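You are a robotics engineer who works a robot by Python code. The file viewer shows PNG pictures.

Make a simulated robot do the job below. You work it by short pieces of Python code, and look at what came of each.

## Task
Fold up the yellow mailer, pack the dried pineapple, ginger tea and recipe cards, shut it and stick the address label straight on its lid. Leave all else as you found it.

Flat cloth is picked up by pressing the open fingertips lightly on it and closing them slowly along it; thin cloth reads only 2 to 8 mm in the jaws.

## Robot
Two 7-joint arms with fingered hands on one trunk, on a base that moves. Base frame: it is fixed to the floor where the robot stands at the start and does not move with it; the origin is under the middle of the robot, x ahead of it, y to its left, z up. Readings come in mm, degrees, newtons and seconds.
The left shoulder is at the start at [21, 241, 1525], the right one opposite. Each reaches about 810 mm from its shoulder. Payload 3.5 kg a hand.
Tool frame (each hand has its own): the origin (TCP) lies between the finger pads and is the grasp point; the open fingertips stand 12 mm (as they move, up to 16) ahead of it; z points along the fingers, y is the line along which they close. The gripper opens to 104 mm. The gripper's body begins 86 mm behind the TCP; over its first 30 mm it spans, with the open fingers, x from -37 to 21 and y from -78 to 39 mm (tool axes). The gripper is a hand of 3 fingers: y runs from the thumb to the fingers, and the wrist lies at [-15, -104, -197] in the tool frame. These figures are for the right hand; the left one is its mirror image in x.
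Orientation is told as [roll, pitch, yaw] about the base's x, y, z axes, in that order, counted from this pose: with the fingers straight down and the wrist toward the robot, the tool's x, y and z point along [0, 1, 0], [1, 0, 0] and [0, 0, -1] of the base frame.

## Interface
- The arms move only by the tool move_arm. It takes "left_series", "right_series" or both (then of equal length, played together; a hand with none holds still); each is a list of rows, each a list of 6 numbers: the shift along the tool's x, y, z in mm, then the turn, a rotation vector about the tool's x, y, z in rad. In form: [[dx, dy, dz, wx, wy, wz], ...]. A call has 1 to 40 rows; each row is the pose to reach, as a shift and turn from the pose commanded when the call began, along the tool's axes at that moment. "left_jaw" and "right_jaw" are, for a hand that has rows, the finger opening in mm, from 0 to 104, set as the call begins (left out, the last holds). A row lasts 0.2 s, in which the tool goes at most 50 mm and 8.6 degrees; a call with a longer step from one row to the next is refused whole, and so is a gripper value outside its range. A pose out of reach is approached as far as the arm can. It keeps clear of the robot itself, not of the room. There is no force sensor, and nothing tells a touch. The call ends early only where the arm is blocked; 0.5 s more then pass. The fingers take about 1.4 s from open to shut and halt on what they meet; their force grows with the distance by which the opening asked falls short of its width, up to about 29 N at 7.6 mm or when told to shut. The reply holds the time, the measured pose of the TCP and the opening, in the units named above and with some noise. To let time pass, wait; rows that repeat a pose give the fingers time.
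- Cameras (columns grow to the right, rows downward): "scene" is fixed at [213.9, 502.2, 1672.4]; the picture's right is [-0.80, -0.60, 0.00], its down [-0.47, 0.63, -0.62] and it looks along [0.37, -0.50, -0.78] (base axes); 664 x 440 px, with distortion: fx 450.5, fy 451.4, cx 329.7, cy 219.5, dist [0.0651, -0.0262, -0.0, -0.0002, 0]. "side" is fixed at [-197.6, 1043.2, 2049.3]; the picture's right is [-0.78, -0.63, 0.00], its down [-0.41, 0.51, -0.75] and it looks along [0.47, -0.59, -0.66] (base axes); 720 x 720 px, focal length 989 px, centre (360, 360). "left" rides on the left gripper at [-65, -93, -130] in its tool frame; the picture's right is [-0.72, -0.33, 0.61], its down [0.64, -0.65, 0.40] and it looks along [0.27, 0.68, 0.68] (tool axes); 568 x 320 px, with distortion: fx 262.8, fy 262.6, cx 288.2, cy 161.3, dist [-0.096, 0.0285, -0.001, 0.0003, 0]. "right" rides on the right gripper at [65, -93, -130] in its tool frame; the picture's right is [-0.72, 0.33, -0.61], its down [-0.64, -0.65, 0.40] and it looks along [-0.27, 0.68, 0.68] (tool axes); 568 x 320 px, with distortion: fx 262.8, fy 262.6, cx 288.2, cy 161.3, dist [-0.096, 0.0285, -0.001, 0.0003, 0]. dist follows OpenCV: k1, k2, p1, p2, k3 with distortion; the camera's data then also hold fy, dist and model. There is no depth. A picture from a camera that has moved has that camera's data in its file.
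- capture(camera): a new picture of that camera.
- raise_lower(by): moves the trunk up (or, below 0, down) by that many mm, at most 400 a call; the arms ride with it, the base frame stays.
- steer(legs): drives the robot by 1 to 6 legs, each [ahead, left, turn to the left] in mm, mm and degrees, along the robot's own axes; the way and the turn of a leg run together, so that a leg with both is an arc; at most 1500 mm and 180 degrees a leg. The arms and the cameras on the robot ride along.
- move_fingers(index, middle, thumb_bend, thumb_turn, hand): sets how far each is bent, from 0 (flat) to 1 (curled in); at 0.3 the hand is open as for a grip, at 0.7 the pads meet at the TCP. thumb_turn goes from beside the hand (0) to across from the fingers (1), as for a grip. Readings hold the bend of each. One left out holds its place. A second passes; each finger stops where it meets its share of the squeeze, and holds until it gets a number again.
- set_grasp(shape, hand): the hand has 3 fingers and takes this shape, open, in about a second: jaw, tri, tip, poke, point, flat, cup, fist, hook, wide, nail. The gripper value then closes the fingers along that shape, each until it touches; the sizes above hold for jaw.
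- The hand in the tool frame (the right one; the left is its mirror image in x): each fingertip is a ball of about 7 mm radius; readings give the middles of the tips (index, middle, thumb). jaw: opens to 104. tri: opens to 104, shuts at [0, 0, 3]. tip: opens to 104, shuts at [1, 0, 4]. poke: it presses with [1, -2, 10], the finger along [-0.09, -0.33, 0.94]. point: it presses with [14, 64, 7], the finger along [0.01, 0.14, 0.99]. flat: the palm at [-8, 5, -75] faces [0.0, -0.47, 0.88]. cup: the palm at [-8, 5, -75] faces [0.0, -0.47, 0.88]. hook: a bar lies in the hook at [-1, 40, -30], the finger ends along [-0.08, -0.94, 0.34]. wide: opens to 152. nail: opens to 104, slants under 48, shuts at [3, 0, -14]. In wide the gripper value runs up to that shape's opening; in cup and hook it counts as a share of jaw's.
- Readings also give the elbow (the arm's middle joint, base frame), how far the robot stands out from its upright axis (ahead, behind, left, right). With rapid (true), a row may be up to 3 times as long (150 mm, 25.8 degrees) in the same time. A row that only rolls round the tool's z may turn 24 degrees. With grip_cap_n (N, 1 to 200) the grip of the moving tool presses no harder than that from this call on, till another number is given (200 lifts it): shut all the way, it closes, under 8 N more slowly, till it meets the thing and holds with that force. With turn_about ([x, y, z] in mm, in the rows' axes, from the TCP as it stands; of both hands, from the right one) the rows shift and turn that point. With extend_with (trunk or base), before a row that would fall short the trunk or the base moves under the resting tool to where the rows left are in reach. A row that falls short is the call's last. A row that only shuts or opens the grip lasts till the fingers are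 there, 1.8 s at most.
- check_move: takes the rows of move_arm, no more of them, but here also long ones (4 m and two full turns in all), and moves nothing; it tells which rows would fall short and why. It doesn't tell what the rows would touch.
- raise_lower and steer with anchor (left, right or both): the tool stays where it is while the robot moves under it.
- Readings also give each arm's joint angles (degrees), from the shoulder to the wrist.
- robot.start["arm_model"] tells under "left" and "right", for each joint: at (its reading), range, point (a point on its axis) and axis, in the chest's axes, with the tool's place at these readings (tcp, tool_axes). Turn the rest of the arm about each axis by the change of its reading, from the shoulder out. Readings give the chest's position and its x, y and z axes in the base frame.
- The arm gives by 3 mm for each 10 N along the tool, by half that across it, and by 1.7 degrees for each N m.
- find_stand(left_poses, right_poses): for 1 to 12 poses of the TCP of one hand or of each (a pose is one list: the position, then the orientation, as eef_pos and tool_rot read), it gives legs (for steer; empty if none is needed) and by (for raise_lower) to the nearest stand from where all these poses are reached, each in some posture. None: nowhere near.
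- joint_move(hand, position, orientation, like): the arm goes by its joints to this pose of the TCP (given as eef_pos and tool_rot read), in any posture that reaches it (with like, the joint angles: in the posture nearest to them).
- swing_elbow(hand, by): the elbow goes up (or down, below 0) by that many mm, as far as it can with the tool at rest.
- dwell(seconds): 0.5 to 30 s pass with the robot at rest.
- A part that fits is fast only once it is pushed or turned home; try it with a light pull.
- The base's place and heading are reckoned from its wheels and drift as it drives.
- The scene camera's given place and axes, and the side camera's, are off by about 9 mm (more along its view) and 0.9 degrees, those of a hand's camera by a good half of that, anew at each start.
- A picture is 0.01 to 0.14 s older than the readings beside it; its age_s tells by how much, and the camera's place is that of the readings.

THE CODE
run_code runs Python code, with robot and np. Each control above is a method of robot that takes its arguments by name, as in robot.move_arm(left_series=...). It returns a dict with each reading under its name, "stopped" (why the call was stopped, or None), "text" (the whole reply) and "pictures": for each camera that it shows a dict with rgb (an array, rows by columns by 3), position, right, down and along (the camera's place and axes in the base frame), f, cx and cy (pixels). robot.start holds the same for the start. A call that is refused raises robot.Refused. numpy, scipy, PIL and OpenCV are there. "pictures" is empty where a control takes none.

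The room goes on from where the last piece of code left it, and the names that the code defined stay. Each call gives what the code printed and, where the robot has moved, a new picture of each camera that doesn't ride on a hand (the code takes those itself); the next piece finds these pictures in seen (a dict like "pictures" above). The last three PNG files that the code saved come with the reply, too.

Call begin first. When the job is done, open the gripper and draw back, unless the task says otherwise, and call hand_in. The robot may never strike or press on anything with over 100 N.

Request:
begin()

```text
The code runs in /workdir/runs/start0.
clock: 0.0
left_eef_pos: [279.6, -51.9, 1056.8]
left_tool_rot: [0.0, 0.0, 0.0]
left_grip_width: 103.4
left_shape: jaw
left_bend: [0.3, 0.3, 0.3, 0.97]
left_fingertips: [[-5.9, 58.4, 2.8], [11.5, 58.8, 4.2], [-0.1, -59.8, 2.3]]
left_joint angles: [9.4, 2.2, -69.5, 100.1, -25.2, -87.9, 68.3]
left_elbow: [80.6, 224.4, 1228.9]
right_eef_pos: [289.3, -384.5, 1020.4]
right_tool_rot: [-0.1, -0.1, 0.0]
right_grip_width: 103.8
right_shape: jaw
right_bend: [0.3, 0.3, 0.3, 0.97]
right_fingertips: [[5.7, 58.3, 3.3], [-10.9, 58.5, 3.6], [0.2, -58.2, 2.6]]
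right_joint angles: [-31.7, 37.4, 3.8, 109.8, 25.8, -40.0, 14.0]
right_elbow: [-78.6, -425.2, 1307.5]
trunk travel left (down, up): [-619.0, 135.0]
robot x, y, heading: [1.0, 0.2, -0.1]
stands out: [364.0, 240.0, 303.0, 494.0]
chest position: [2.7, -0.8, 1524.6]
chest axes: [[1.0, 0.0, -0.004], [0.0, 1.0, 0.0], [0.004, 0.0, 1.0]]
at 0 s; pictures: scene, side
```

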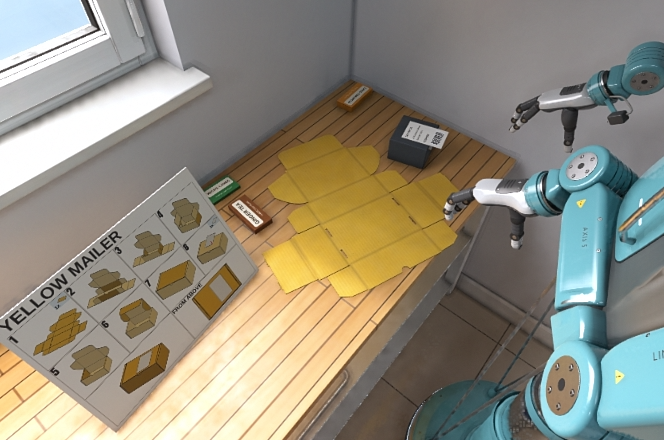

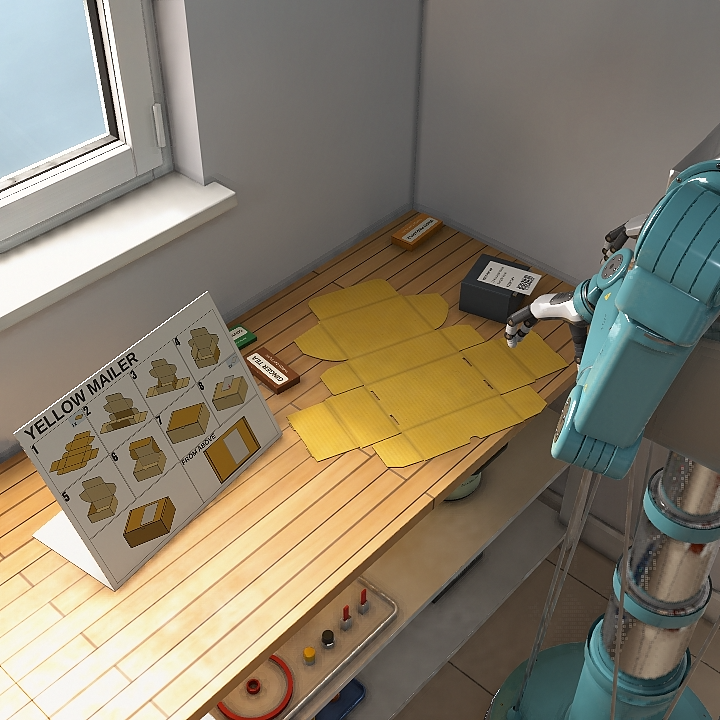

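```python
import numpy as np, cv2, time
from PIL import Image
print(robot.start.keys())
for k,v in robot.start.items():
    if k not in ('pictures','text'): print(k, v)
P=robot.start['pictures']
for k in P: print(k,{a:b for a,b in P[k].items() if a!='rgb'})
def save(img,name,box=None,s=1):
    im=Image.fromarray(img)
    if box: im=im.crop(box)
    im=im.resize((int(im.width*s),int(im.height*s)),Image.LANCZOS)
    im.save(name)
save(P['side']['rgb'],'a.png',(0,280,300,600),4)
save(P['scene']['rgb'],'b.png',(0,160,270,440),4)
l=robot.capture(camera='left'); r=robot.capture(camera='right')
print(l.keys())
save(np.vstack([l['pictures']['left']['rgb'],r['pictures']['right']['rgb']]),'c.png',s=2)
```

```text
dict_keys(['stopped', 'text', 'clock', 'left_eef_pos', 'left_tool_rot', 'left_grip_width', 'left_shape', 'left_bend', 'left_fingertips', 'left_joint angles', 'left_elbow', 'right_eef_pos', 'right_tool_rot', 'right_grip_width', 'right_shape', 'right_bend', 'right_fingertips', 'right_joint angles', 'right_elbow', 'trunk travel left (down, up)', 'robot x, y, heading', 'stands out', 'chest position', 'chest axes', 'pictures', 'arm_model'])
stopped None
clock 0.0
left_eef_pos [279.6, -51.9, 1056.8]
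left_tool_rot [0.0, 0.0, 0.0]
left_grip_width 103.4
left_shape jaw
left_bend [0.3, 0.3, 0.3, 0.97]
left_fingertips [[-5.9, 58.4, 2.8], [11.5, 58.8, 4.2], [-0.1, -59.8, 2.3]]
left_joint angles [9.4, 2.2, -69.5, 100.1, -25.2, -87.9, 68.3]
left_elbow [80.6, 224.4, 1228.9]
right_eef_pos [289.3, -384.5, 1020.4]
right_tool_rot [-0.1, -0.1, 0.0]
right_grip_width 103.8
right_shape jaw
right_bend [0.3, 0.3, 0.3, 0.97]
right_fingertips [[5.7, 58.3, 3.3], [-10.9, 58.5, 3.6], [0.2, -58.2, 2.6]]
right_joint angles [-31.7, 37.4, 3.8, 109.8, 25.8, -40.0, 14.0]
right_elbow [-78.6, -425.2, 1307.5]
trunk travel left (down, up) [-619.0, 135.0]
robot x, y, heading [1.0, 0.2, -0.1]
stands out [364.0, 240.0, 303.0, 494.0]
chest position [2.7, -0.8, 1524.6]
chest axes [[1.0, 0.0, -0.004], [0.0, 1.0, 0.0], [0.004, 0.0, 1.0]]
arm_model {'left': {'at': [9.41, 2.16, -69.51, 100.07, -25.2, -87.88, 68.26], 'range': [[-66.0, 170.0], [-23.0, 147.0], [-147.0, 147.0], [2.0, 144.0], [-164.0, 164.0], [-115.0, 115.0], [-172.0, 172.0]], 'point': [[20.0, 173.5, 0.0], [20.0, 240.5, 0.0], [34.8, 243.9, -89.2], [79.4, 225.0, -296.7], [114.0, 138.7, -307.1], [174.0, -37.1, -270.3], [207.3, -37.1, -314.1]], 'axis': [[0.0, -1.0, 0.0], [0.9865, 0.0, 0.1636], [-0.1634, -0.0377, 0.9858], [-0.922, -0.3498, -0.1662], [-0.3171, 0.9283, -0.1944], [-0.7396, -0.3703, -0.562], [-0.605, -0.0001, 0.7962]], 'slides': [False, False, False, False, False, False, False], 'tcp': [279.3, -52.1, -467.2], 'tool_axes': [[0.0, 1.0, 0.0001], [1.0, 0.0, 0.004], [0.004, 0.0001, -1.0]]}, 'right': {'at': [-31.68, 37.42, 3.8, 109.77, 25.82, -40.04, 13.96], 'range': [[-66.0, 170.0], [-23.0, 147.0], [-147.0, 147.0], [2.0, 144.0], [-164.0, 164.0], [-115.0, 115.0], [-172.0, 172.0]], 'point': [[20.0, -173.5, 0.0], [20.0, -240.5, 0.0], [-17.7, -295.5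, -61.2], [-80.8, -425.3, -217.9], [1.9, -428.3, -261.6], [183.7, -398.8, -305.6], [216.9, -398.8, -349.4]], 'axis': [[0.0, -1.0, 0.0], [-0.851, 0.0, 0.5251], [-0.4171, -0.6077, -0.6759], [0.2621, -0.7924, 0.5508], [0.96, 0.1561, -0.2323], [0.1932, -0.9701, 0.1467], [0.6048, 0.0, -0.7964]], 'slides': [False, False, False, False, False, False, False], 'tcp': [288.8, -383.7, -502.5], 'tool_axes': [[-0.0011, 1.0, -0.0008], [1.0, 0.0011, 0.0037], [0.0037, -0.0008, -1.0]]}}
scene {'position': array([ 213.9,  502.2, 1672.4]), 'right': array([-0.8023, -0.5969,  0.    ]), 'down': array([-0.4675,  0.6283, -0.6218]), 'along': array([ 0.3712, -0.4989, -0.7831]), 'f': 450.5, 'cx': 329.7, 'cy': 219.5, 'fy': 451.4, 'dist': array([ 0.0651, -0.0262, -0.    , -0.0002,  0.    ]), 'model': 'radial', 'age_s': 0.034}
right {'position': array([ 194.7, -318.4, 1150.2]), 'right': array([ 0.3272, -0.718 ,  0.6143]), 'down': array([-0.6515, -0.6422, -0.4037]), 'along': array([ 0.6845, -0.2682, -0.678 ]), 'f': 262.8, 'cx': 288.2, 'cy': 161.3, 'fy': 262.6, 'dist': array([-0.096 ,  0.0285, -0.001 ,  0.0003,  0.    ]), 'model': 'radial', 'age_s': 0.035}
left {'position': array([ 186.7, -116.2, 1186. ]), 'right': array([-0.3261, -0.7191, -0.6136]), 'down': array([-0.6529,  0.6408, -0.4038]), 'along': array([ 0.6836,  0.269 , -0.6785]), 'f': 262.8, 'cx': 288.2, 'cy': 161.3, 'fy': 262.6, 'dist': array([-0.096 ,  0.0285, -0.001 ,  0.0003,  0.    ]), 'model': 'radial', 'age_s': 0.024}
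side {'position': array([-197.6, 1043.2, 2049.3]), 'right': array([-0.78  , -0.6258,  0.    ]), 'down': array([-0.4122,  0.5138, -0.7524]), 'along': array([ 0.4709, -0.5869, -0.6587]), 'f': 989.1, 'cx': 360.0, 'cy': 360.0, 'age_s': 0.036}
dict_keys(['stopped', 'text', 'taken', 'pictures'])
at 0 s; pictures: a.png, b.png, c.png
```

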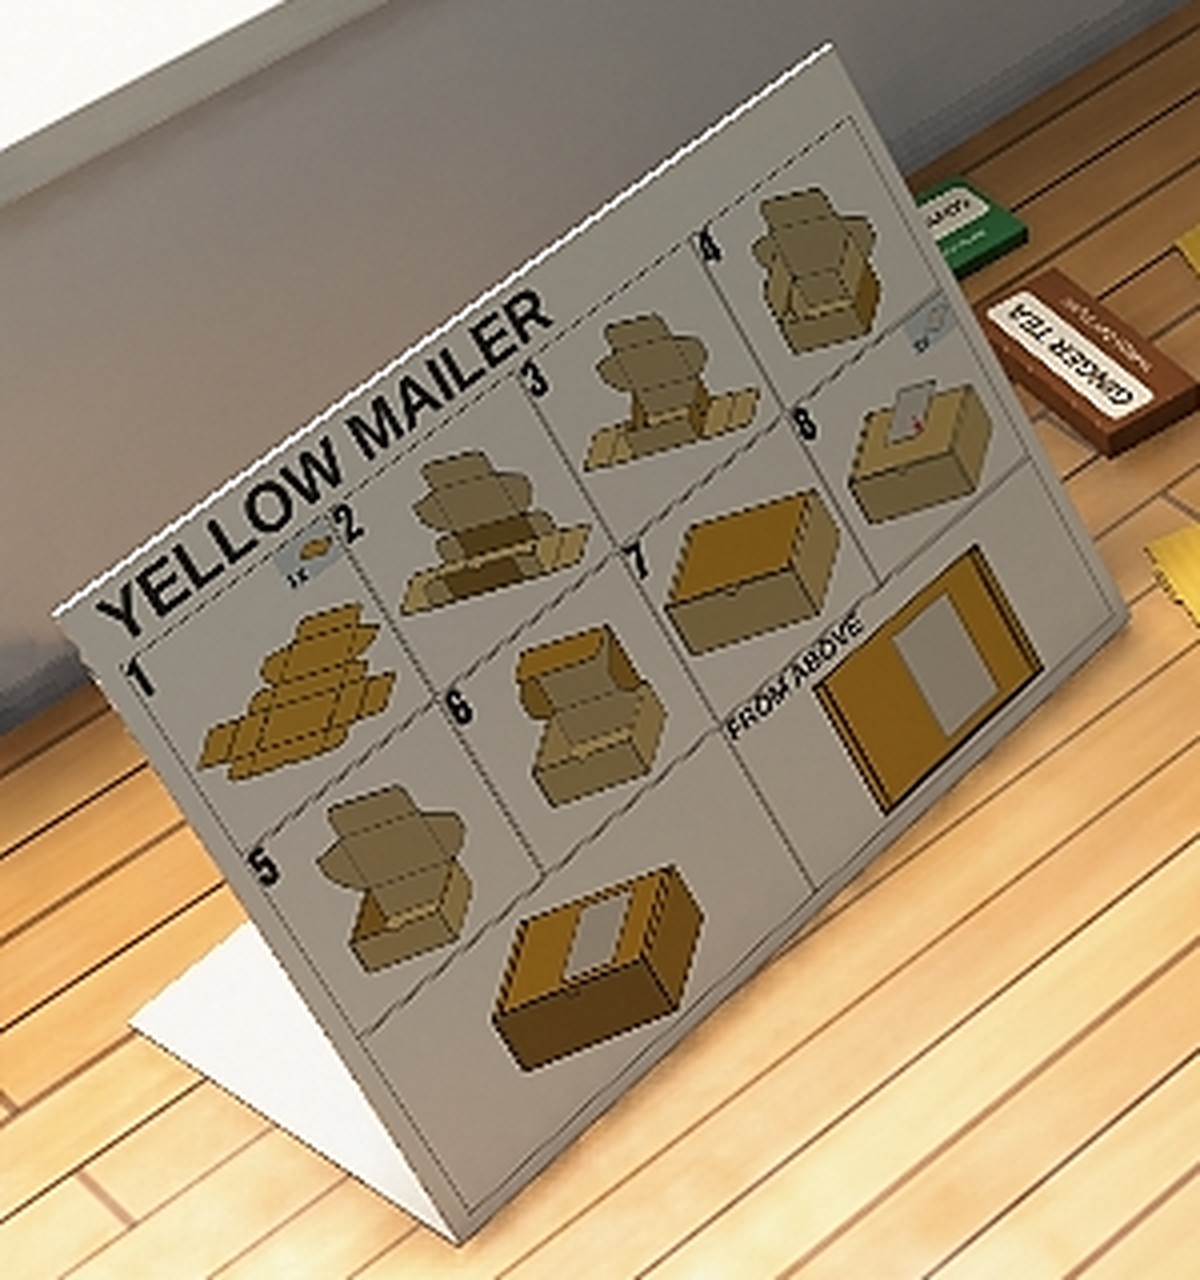

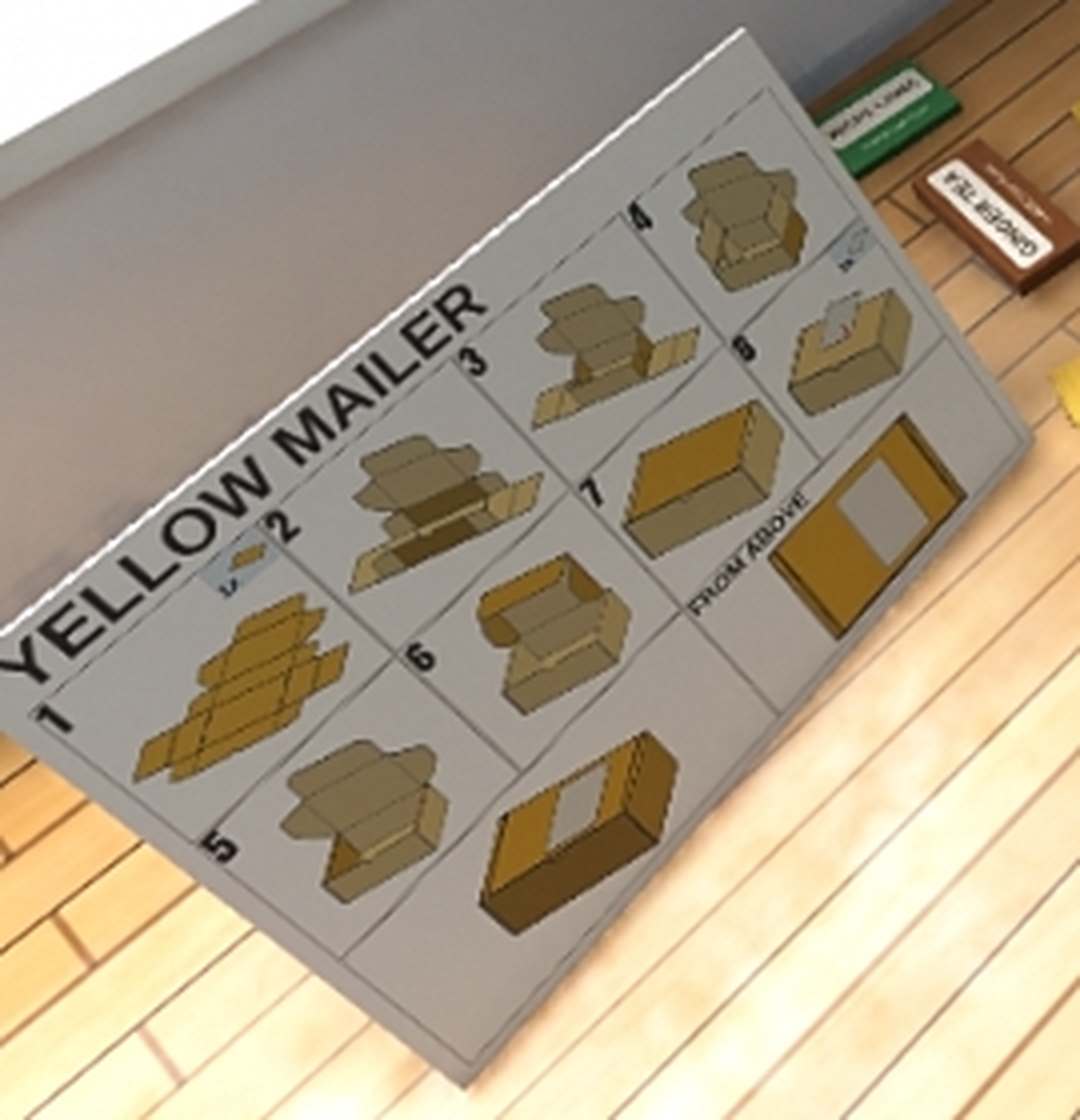

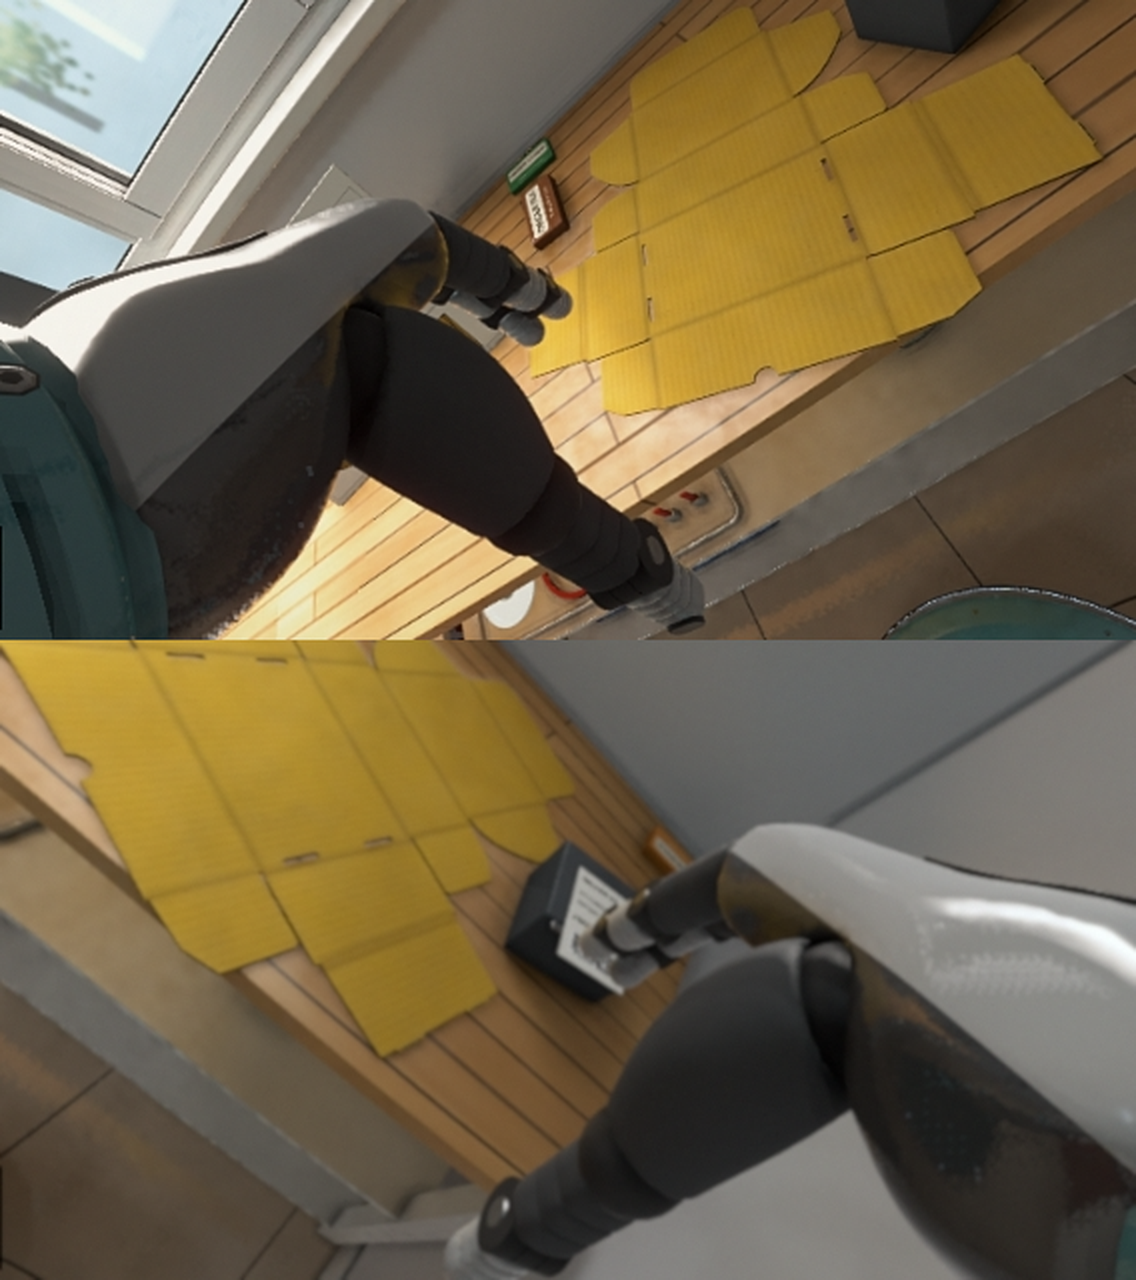

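```python
from scipy.spatial.transform import Rotation as Rot
from scipy.optimize import least_squares
from PIL import ImageDraw
def camR(c): return np.array([c['right'],c['down'],c['along']],float)
def proj(c,X):
    X=np.atleast_2d(np.array(X,float)); Y=(X-np.array(c['position']))@camR(c).T
    x=Y[:,0]/Y[:,2]; y=Y[:,1]/Y[:,2]
    d=c.get('dist',None)
    if d is not None:
        r2=x*x+y*y; k=1+d[0]*r2+d[1]*r2*r2+d[4]*r2**3
        x,y=x*k+2*d[2]*x*y+d[3]*(r2+2*x*x), y*k+d[2]*(r2+2*y*y)+2*d[3]*x*y
    return np.stack([c['f']*x+c['cx'],c.get('fy',c['f'])*y+c['cy']],1)
def ray(c,uv):
    K=np.array([[c['f'],0,c['cx']],[0,c.get('fy',c['f']),c['cy']],[0,0,1.]])
    d=c.get('dist',None)
    p=cv2.undistortPointsIter(np.array(uv,float).reshape(-1,1,2),K,np.array(d,float) if d is not None else None,None,None,(cv2.TERM_CRITERIA_COUNT|cv2.TERM_CRITERIA_EPS,50,1e-9)).reshape(-1,2) if hasattr(cv2,'undistortPointsIter') else cv2.undistortPoints(np.array(uv,float).reshape(-1,1,2),K,np.array(d,float) if d is not None else None).reshape(-1,2)
    v=np.c_[p,np.ones(len(p))]@camR(c); return v/np.linalg.norm(v,axis=1)[:,None]
def onz(c,uv,z):
    v=ray(c,uv); p=np.array(c['position']); return p+v*((z-p[2])/v[:,2])[:,None]
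def tri(obs):
    A=np.zeros((3,3));b=np.zeros(3)
    for c,uv in obs:
        v=ray(c,uv)[0];M=np.eye(3)-np.outer(v,v);A+=M;b+=M@np.array(c['position'])
    X=np.linalg.solve(A,b)
    return X,[np.round(proj(c,X)[0]-np.array(uv),1) for c,uv in obs]
def zoom(c,box,s,name=None,step=20,pts=None):
    img=c['rgb'] if isinstance(c,dict) else c
    im=Image.fromarray(img).crop(box); im=im.resize((int(im.width*s),int(im.height*s)),Image.BICUBIC)
    d=ImageDraw.Draw(im)
    if step:
      for u in range((box[0]//step+1)*step,box[2],step):
        X=(u+.5-box[0])*s; d.line([(X,0),(X,8)],fill=(255,0,0)); d.text((X+2,8),str(u),fill=(255,0,0))
      for v in range((box[1]//step+1)*step,box[3],step):
        Y=(v+.5-box[1])*s; d.line([(0,Y),(8,Y)],fill=(255,0,0)); d.text((10,Y-4),str(v),fill=(255,0,0))
    if pts is not None:
        for u,v in pts:
            X=(u+.5-box[0])*s;Y=(v+.5-box[1])*s; d.ellipse([X-3,Y-3,X+3,Y+3],outline=(255,0,255))
    if name: im.save(name)
    return im
S0=P['scene'];D0=P['side'];L0=l['pictures']['left'];R0=r['pictures']['right']
zoom(S0,(190,70,480,310),4,'a.png')
zoom(D0,(220,200,590,480),3.5,'b.png')
zoom(L0,(240,0,568,220),4,'c.png')
```

```text
at 0 s; pictures: a.png, b.png, c.png
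```

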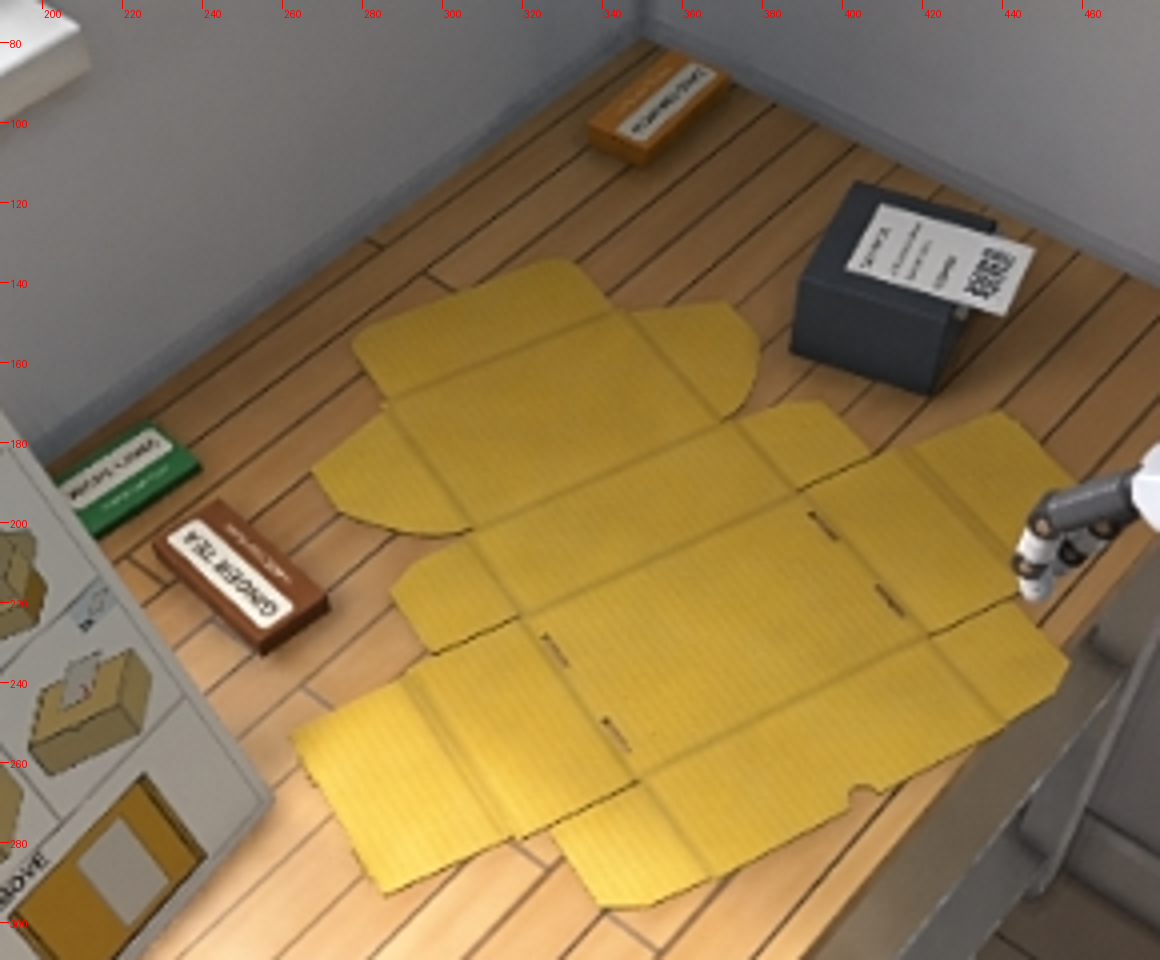

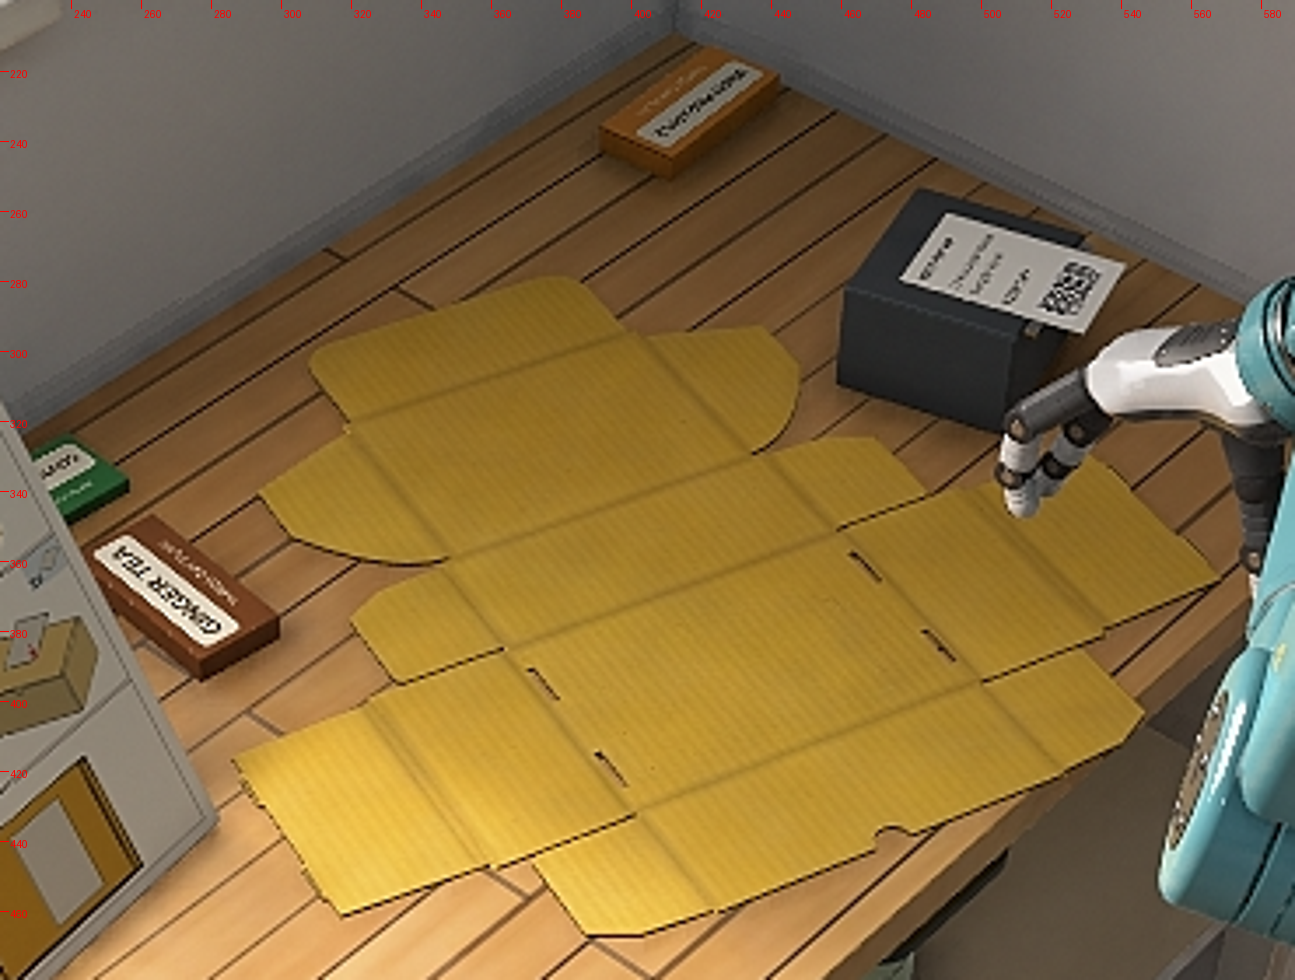

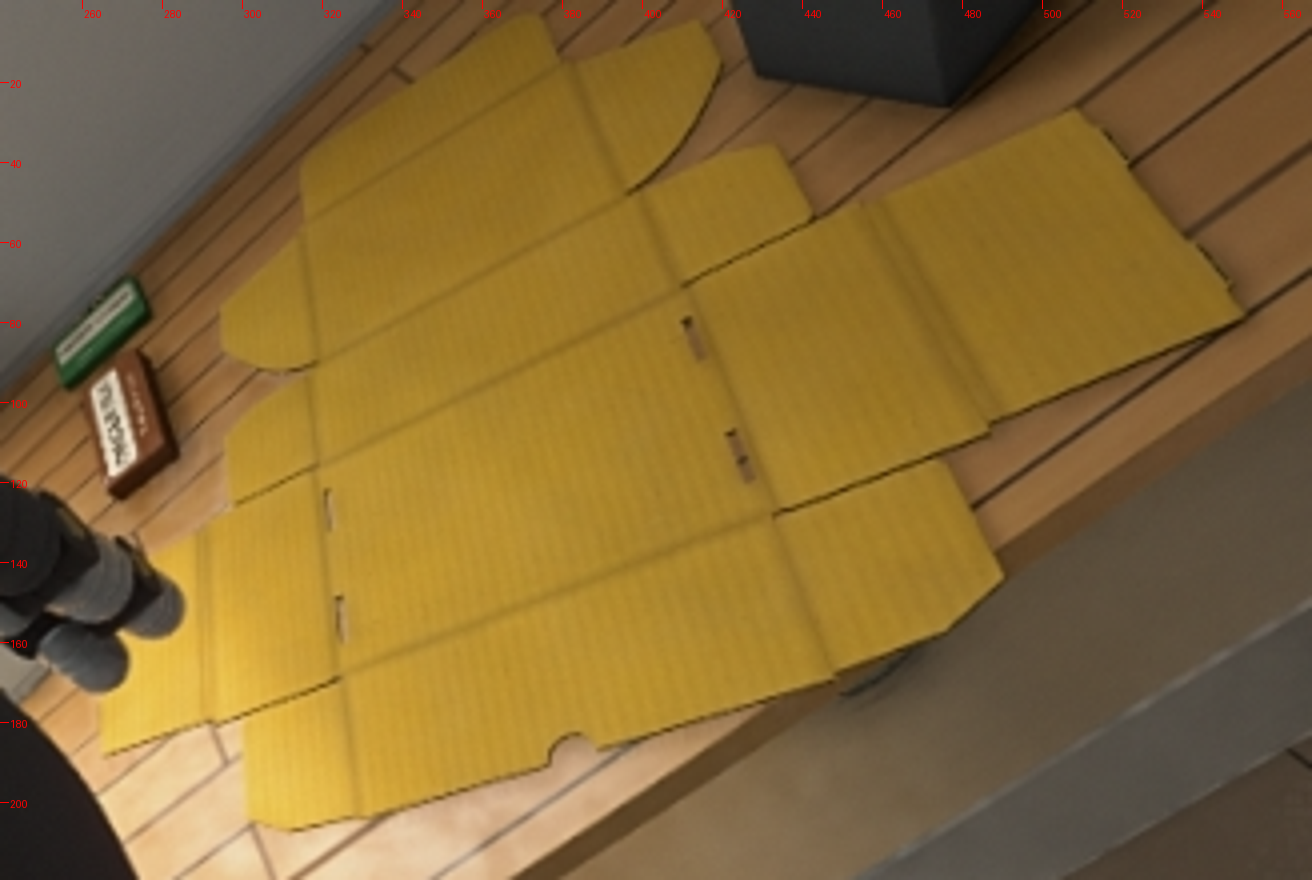

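```python
def uz(p,box,s): return (box[0]+p[0]/s-.5, box[1]+p[1]/s-.5)
sp=dict(FL=(638,781),BL=(518,617),BR=(798,491),FR=(930,636),LIF=(386,893),ET=(1069,661))
dp=dict(FL=(635,816),BL=(505,649),BR=(837,528),FR=(982,682),LIF=(343,914),ET=(1144,712))
lp=dict(FL=(339,679),BL=(317,465),BR=(683,286),FR=(775,514),LIF=(105,755),ET=(1003,576))
rp=dict(FR=(262,873-640),BR=(413,839-640),ET=(222,972-640))
for k in sp:
    o=[(S0,uz(sp[k],(190,70),4)),(D0,uz(dp[k],(220,200),3.5)),(L0,uz(lp[k],(240,0),4))]
    if k in rp:o.append((R0,uz(rp[k],(0,0),2)))
    X,e=tri(o);print(k,X.round(1),e)
    if k in rp: print('  hands only',tri(o[2:]))
```

```text
FL [540.   -6.4 744.3] [array([-2.1, -2.2]), array([3.3, 2.5]), array([-0.7,  0.3])]
BL [677.1 -65.9 743.5] [array([-1.7, -2.7]), array([2.3, 1.8]), array([-0.1,  1.5])]
BR [ 584.6 -264.5  747.8] [array([-1.2, -1.8]), array([4.7, 2.2]), array([-3.4,  4.4]), array([4., 0.])]
  hands only (array([ 554.28773349, -263.44673001,  777.99516533]), [array([1.4, 1.7]), array([ 1.6, -1.6])])
FR [ 446.3 -205.   750.6] [array([-0.6, -1.1]), array([5.8, 2.5]), array([-4.7,  4.4]), array([ 7.1, -1.2])]
  hands only (array([ 423.43252427, -208.24241197,  781.06839454]), [array([2.1, 2.2]), array([ 2.4, -2.3])])
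LIF [612.  145.9 747.3] [array([-2.2, -2. ]), array([3.3, 2.9]), array([-0.6, -0.1])]
ET [ 364.4 -241.4  749.7] [array([ 0.2, -1. ]), array([6.5, 2.5]), array([-6.5,  4.5]), array([ 8.4, -3.2])]
  hands only (array([ 346.49584518, -242.67487942,  779.77337556]), [array([2.7, 2.5]), array([ 2.7, -2.8])])
at 0 s; pictures: none, as the robot has not moved
```

```python
def topview(c,z,xr=(300,1050),yr=(-650,650),s=1.0,name=None,grid=50,pts=None):
    # picture: up=+x, left=+y
    xs=np.arange(xr[1],xr[0],-1/s); ys=np.arange(yr[1],yr[0],-1/s)
    Xg,Yg=np.meshgrid(xs,ys,indexing='ij')
    W=np.c_[Xg.ravel(),Yg.ravel(),np.full(Xg.size,z)]
    uv=proj(c,W).astype(np.float32)
    Y=(W-np.array(c['position']))@camR(c).T
    bad=(Y[:,2]<=0)|(np.hypot(Y[:,0],Y[:,1])>1.6*Y[:,2]); uv[bad]=-100
    im=cv2.remap(c['rgb'],uv[:,0].reshape(Xg.shape),uv[:,1].reshape(Xg.shape),cv2.INTER_CUBIC)
    im=Image.fromarray(im); d=ImageDraw.Draw(im)
    if grid:
        for x in range(int(np.ceil(xr[0]/grid))*grid,int(xr[1]),grid):
            d.text((2,(xr[1]-x)*s-5),str(x),fill=(255,0,0))
            for y in range(int(np.ceil(yr[0]/grid))*grid,int(yr[1]),grid):
                U=(yr[1]-y)*s;V=(xr[1]-x)*s; d.line([(U-3,V),(U+3,V)],fill=(0,0,255)); d.line([(U,V-3),(U,V+3)],fill=(0,0,255))
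        for y in range(int(np.ceil(yr[0]/grid))*grid,int(yr[1]),grid): d.text(((yr[1]-y)*s-8,2),str(y),fill=(255,0,0))
    if pts is not None:
        for p in pts:
            U=(yr[1]-p[1])*s;V=(xr[1]-p[0])*s; d.ellipse([U-3,V-3,U+3,V+3],outline=(255,0,255))
    if name: im.save(name)
    return im
topview(S0,748,(300,1100),(-700,700),1,'a.png'); topview(D0,748,(300,1100),(-700,700),1,'b.png')

RT0=np.array([[0,1,0],[1,0,0],[0,0,-1.]]).T
def rpy2R(rpy): return Rot.from_euler('xyz',rpy,degrees=True).as_matrix()@RT0
def R2rpy(R): return Rot.from_matrix(R@RT0.T).as_euler('xyz',degrees=True)
ST=dict(robot.start)
def meas(h): return np.array(ST[h+'_eef_pos'],float),rpy2R(ST[h+'_tool_rot'])
CMD={h:meas(h) for h in ('left','right')}
def upd(r):
    for k,v in r.items():
        if k!='pictures': ST[k]=v
    return r
def sync(h=None):
    for k in ([h] if h else ['left','right']): CMD[k]=meas(k)
r=robot.check_move(left_series=[[0,0,-50,0,0,0]]); print(r['text'])
```

```text
left hand would fall short: row 1 (row 1: the arm would meet the robot's body; short by 25.0 mm and 0.0 degrees; the last pose is in reach with the trunk moved by 50.0 mm; with extend_with the robot looks for a place from which the rows are in reach)
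left fingertips at the last pose, as now bent (base frame): [[337.0, -58.0, 1104.0], [338.0, -41.0, 1103.0], [220.0, -52.0, 1105.0]]
at 0 s; pictures: scene, side, a.png, b.png
```

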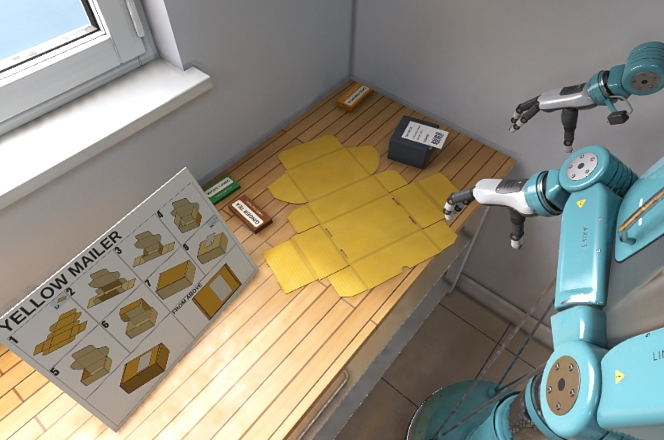

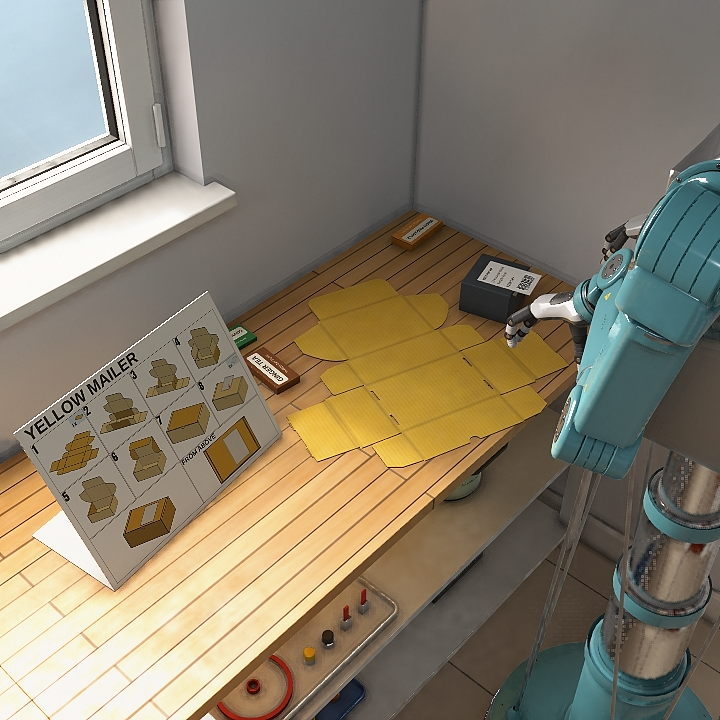

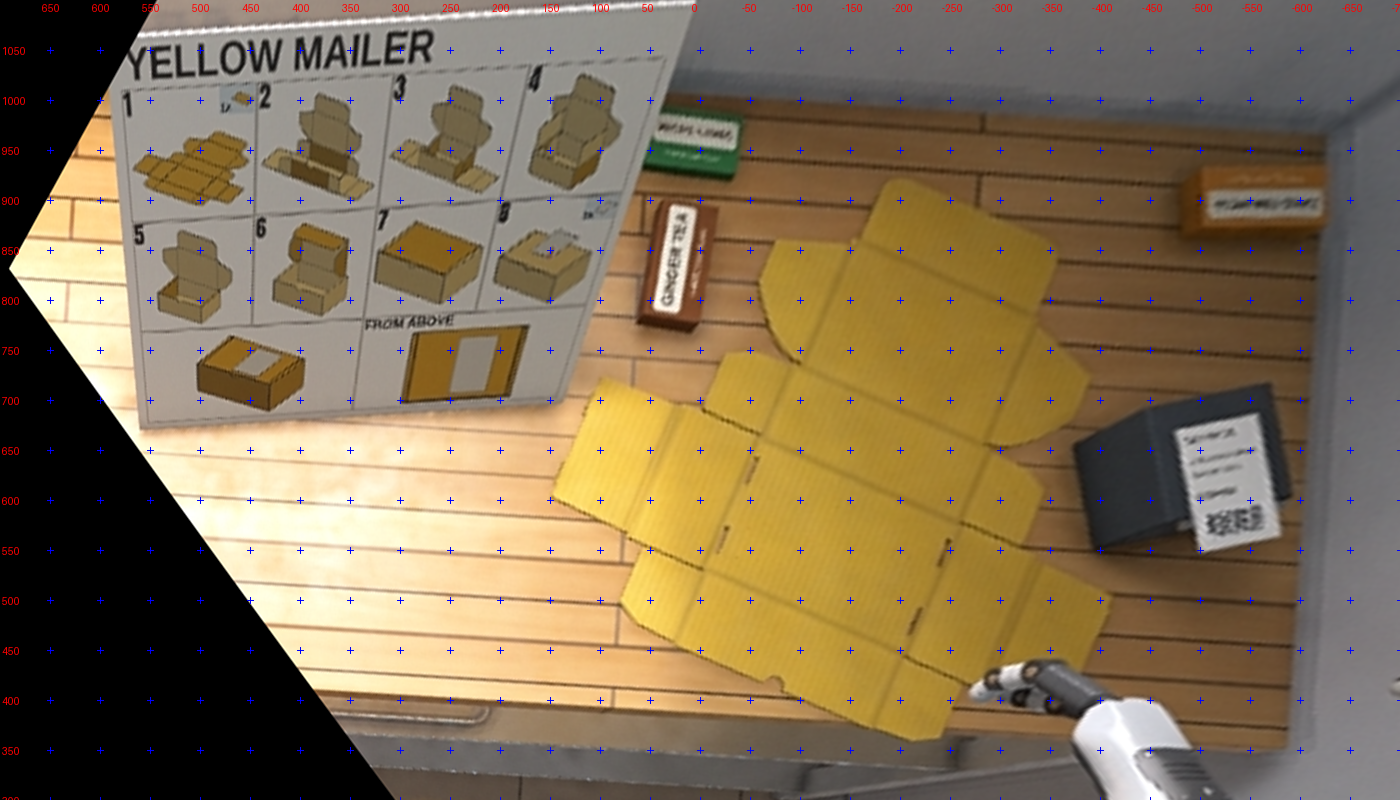

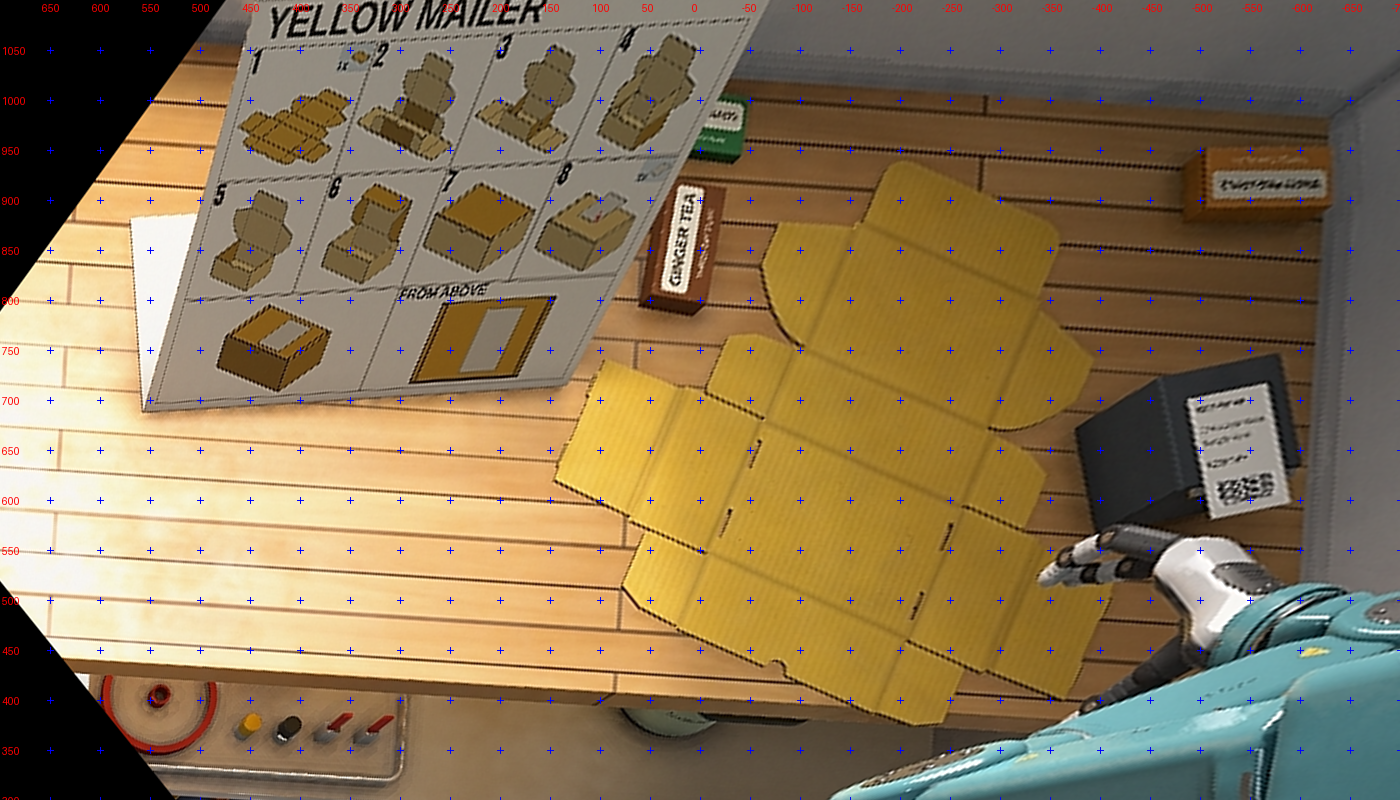

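```python
from scipy.spatial.transform import Slerp
def asR(o):
    o=np.array(o,float); return o if o.shape==(3,3) else rpy2R(o)
def interp(p0,R0_,p1,R1,n):
    rv=Rot.from_matrix(R0_.T@R1).as_rotvec()
    return [(p0+(p1-p0)*t,R0_@Rot.from_rotvec(rv*t).as_matrix()) for t in np.arange(1,n+1)/n]
def nsteps(p0,R0_,p1,R1,v,w):
    return max(1,int(np.ceil(max(np.linalg.norm(p1-p0)/v,np.degrees(np.linalg.norm(Rot.from_matrix(R0_.T@R1).as_rotvec()))/w)-1e-6)))
def torows(h,poses):
    p0,R0_=CMD[h]
    return [[float(a) for a in np.r_[R0_.T@(p-p0),Rot.from_matrix(R0_.T@R).as_rotvec()]] for p,R in poses]
def plan(left=None,right=None,v=30,w=7):
    # left/right: lists of waypoints (p,R); equal lengths when both are given
    W={h:[(np.array(p,float),asR(o)) for p,o in x] for h,x in (('left',left),('right',right)) if x is not None}
    n=len(next(iter(W.values()))); out={h:[] for h in W}; cur={h:CMD[h] for h in W}
    for i in range(n):
        k=max(nsteps(*cur[h],*W[h][i],v,w) for h in W)
        for h in W: out[h]+=interp(*cur[h],*W[h][i],k); cur[h]=W[h][i]
    return out
def report(hs=('left','right')):
    for h in hs:
        p,R=meas(h); e=p-CMD[h][0]; a=np.degrees(Rot.from_matrix(R@CMD[h][1].T).as_rotvec())
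        print(h,p.round(1),np.round(ST[h+'_tool_rot'],1),'err',e.round(1),a.round(1),'w',ST[h+'_grip_width'])
def play(out,quiet=False,**kw):
    n=len(next(iter(out.values())))
    for i in range(0,n,40):
        a={h+'_series':torows(h,out[h][i:i+40]) for h in out}
        r=upd(robot.move_arm(**a,**kw))
        if r['stopped'] or 'short' in r['text']:
            print('STOP:',r['stopped'],'|',[t for t in r['text'].split('\n') if 'short' in t or 'block' in t or 'back' in t])
            for h in out: CMD[h]=out[h][min(i+39,n-1)]
            report(out.keys())
            for h in out: sync(h)
            return False
        for h in out: CMD[h]=out[h][min(i+39,n-1)]
    if not quiet: report(out.keys())
    return True
def go(left=None,right=None,v=30,w=7,quiet=False,**kw):
    f=lambda x: None if x is None else ([x] if isinstance(x,tuple) else x)
    return play(plan(f(left),f(right),v,w),quiet,**kw)
def chk(left=None,right=None):
    a={h+'_series':torows(h,[(np.array(p,float),asR(o)) for p,o in ([x] if isinstance(x,tuple) else x)]) for h,x in (('left',left),('right',right)) if x is not None}
    t=robot.check_move(**a)['text']; print(t); return t
def cap(c):
    d=robot.capture(camera=c)['pictures'][c]; d['name']=c; return d
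chk(left=([400,100,1020],[0,0,0]),right=([400,-300,1020],[0,0,0]))
r=robot.move_arm(right_series=[[0,10,0,0,0,0]]); print(r['text']); print(r['pictures'].keys()); upd(r); CMD['right']=(CMD['right'][0]+CMD['right'][1]@[0,10,0],CMD['right'][1]); report()
```

```text
every row is in reach
left fingertips at the last pose, as now bent (base frame): [[457.0, 94.0, 1017.0], [458.0, 111.0, 1016.0], [340.0, 100.0, 1018.0]]
right fingertips at the last pose, as now bent (base frame): [[457.0, -293.0, 1018.0], [458.0, -310.0, 1017.0], [340.0, -299.0, 1019.0]]
clock: 0.7
left_eef_pos: [279.9, -51.9, 1056.8]
left_tool_rot: [0.0, 0.0, 0.0]
left_grip_width: 103.4
left_shape: jaw
left_bend: [0.3, 0.3, 0.3, 0.97]
left_fingertips: [[-5.9, 58.4, 2.8], [11.5, 58.8, 4.2], [-0.1, -59.8, 2.3]]
left_joint angles: [9.4, 2.2, -69.5, 100.1, -25.2, -87.9, 68.3]
left_elbow: [80.6, 224.4, 1228.9]
right_eef_pos: [297.9, -384.1, 1020.7]
right_tool_rot: [-0.2, 0.0, 0.0]
right_grip_width: 103.8
right_shape: jaw
right_bend: [0.3, 0.3, 0.3, 0.97]
right_fingertips: [[5.7, 58.3, 3.3], [-10.9, 58.5, 3.6], [0.2, -58.2, 2.6]]
right_joint angles: [-29.4, 37.6, 2.9, 108.6, 26.1, -40.9, 13.8]
right_elbow: [-71.2, -426.2, 1304.2]
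right joints allow a turn about the tool's z of: [60.0, -30.0]
trunk travel left (down, up): [-619.0, 135.0]
robot x, y, heading: [1.0, 0.2, -0.1]
stands out: [374.0, 240.0, 303.0, 494.0]
chest position: [3.1, -0.9, 1524.6]
chest axes: [[1.0, 0.0, -0.0043], [0.0, 1.0, 0.0001], [0.0043, -0.0001, 1.0]]
dict_keys([])
left [ 279.9  -51.9 1056.8] [0. 0. 0.] err [0.3 0.  0. ] [0. 0. 0.] w 103.4
right [ 297.9 -384.1 1020.7] [-0.2  0.   0. ] err [-1.4  0.4  0.3] [-0.1  0.1 -0. ] w 103.8
at 1 s; pictures: scene, side
```

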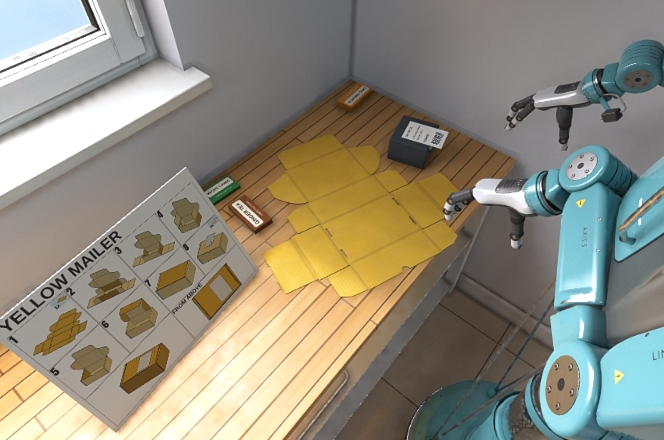

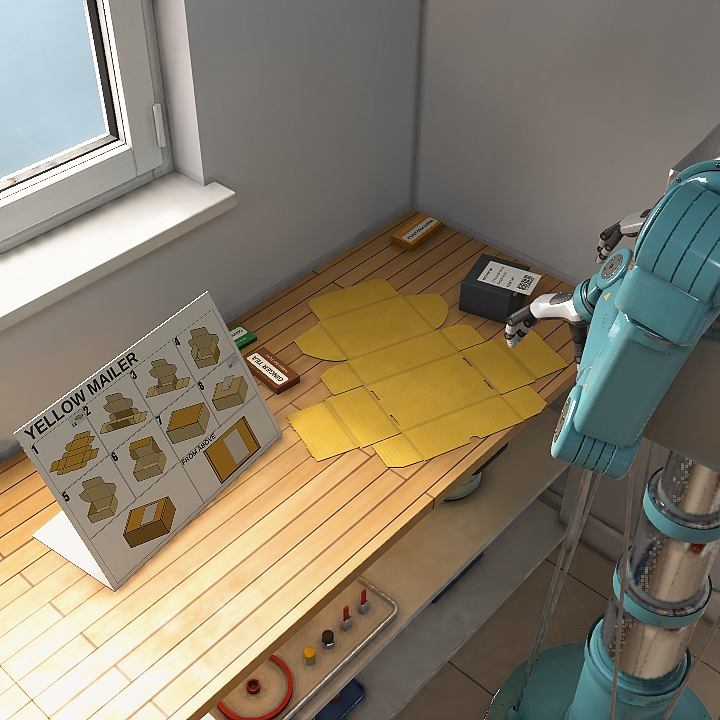

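```python
VIEWS=[]
def snap(h):
    c=cap(h); c['tcp']=meas(h); VIEWS.append(c); return c
L0['name']='left';R0['name']='right';L0['tcp']=(np.array(robot.start['left_eef_pos']),rpy2R(robot.start['left_tool_rot']));R0['tcp']=(np.array(robot.start['right_eef_pos']),rpy2R(robot.start['right_tool_rot']))
VIEWS+= [L0,R0]
go(left=([420,100,1020],[0,0,0]),right=([430,-300,1000],[0,0,0]))
robot.dwell(seconds=0.5)
a=snap('left');b=snap('right')
chk(left=([500,420,1020],[0,-15,0]))
go(left=([500,420,1020],[0,-15,0]))
upd(robot.dwell(seconds=0.5))
c=cap('left')
save(np.vstack([a['rgb'],b['rgb']]),'a.png',s=2); save(c['rgb'],'b.png',s=3)
```

```text
left [ 417.6   98.1 1018.3] [0. 0. 0.] err [-2.4 -1.9 -1.7] [0. 0. 0.] w 103.4
right [ 428.8 -299.1 1000.3] [-0.2  0.   0. ] err [-1.2  0.9  0.3] [-0.2 -0.  -0. ] w 103.8
every row is in reach
left fingertips at the last pose, as now bent (base frame): [[556.0, 414.0, 1032.0], [557.0, 431.0, 1031.0], [443.0, 420.0, 1003.0]]
left [ 499.4  421.1 1020.6] [  0.1 -15.   -0.1] err [-0.6  1.1  0.6] [ 0.1 -0.  -0.1] w 103.4
at 6 s; pictures: scene, side, a.png, b.png
```

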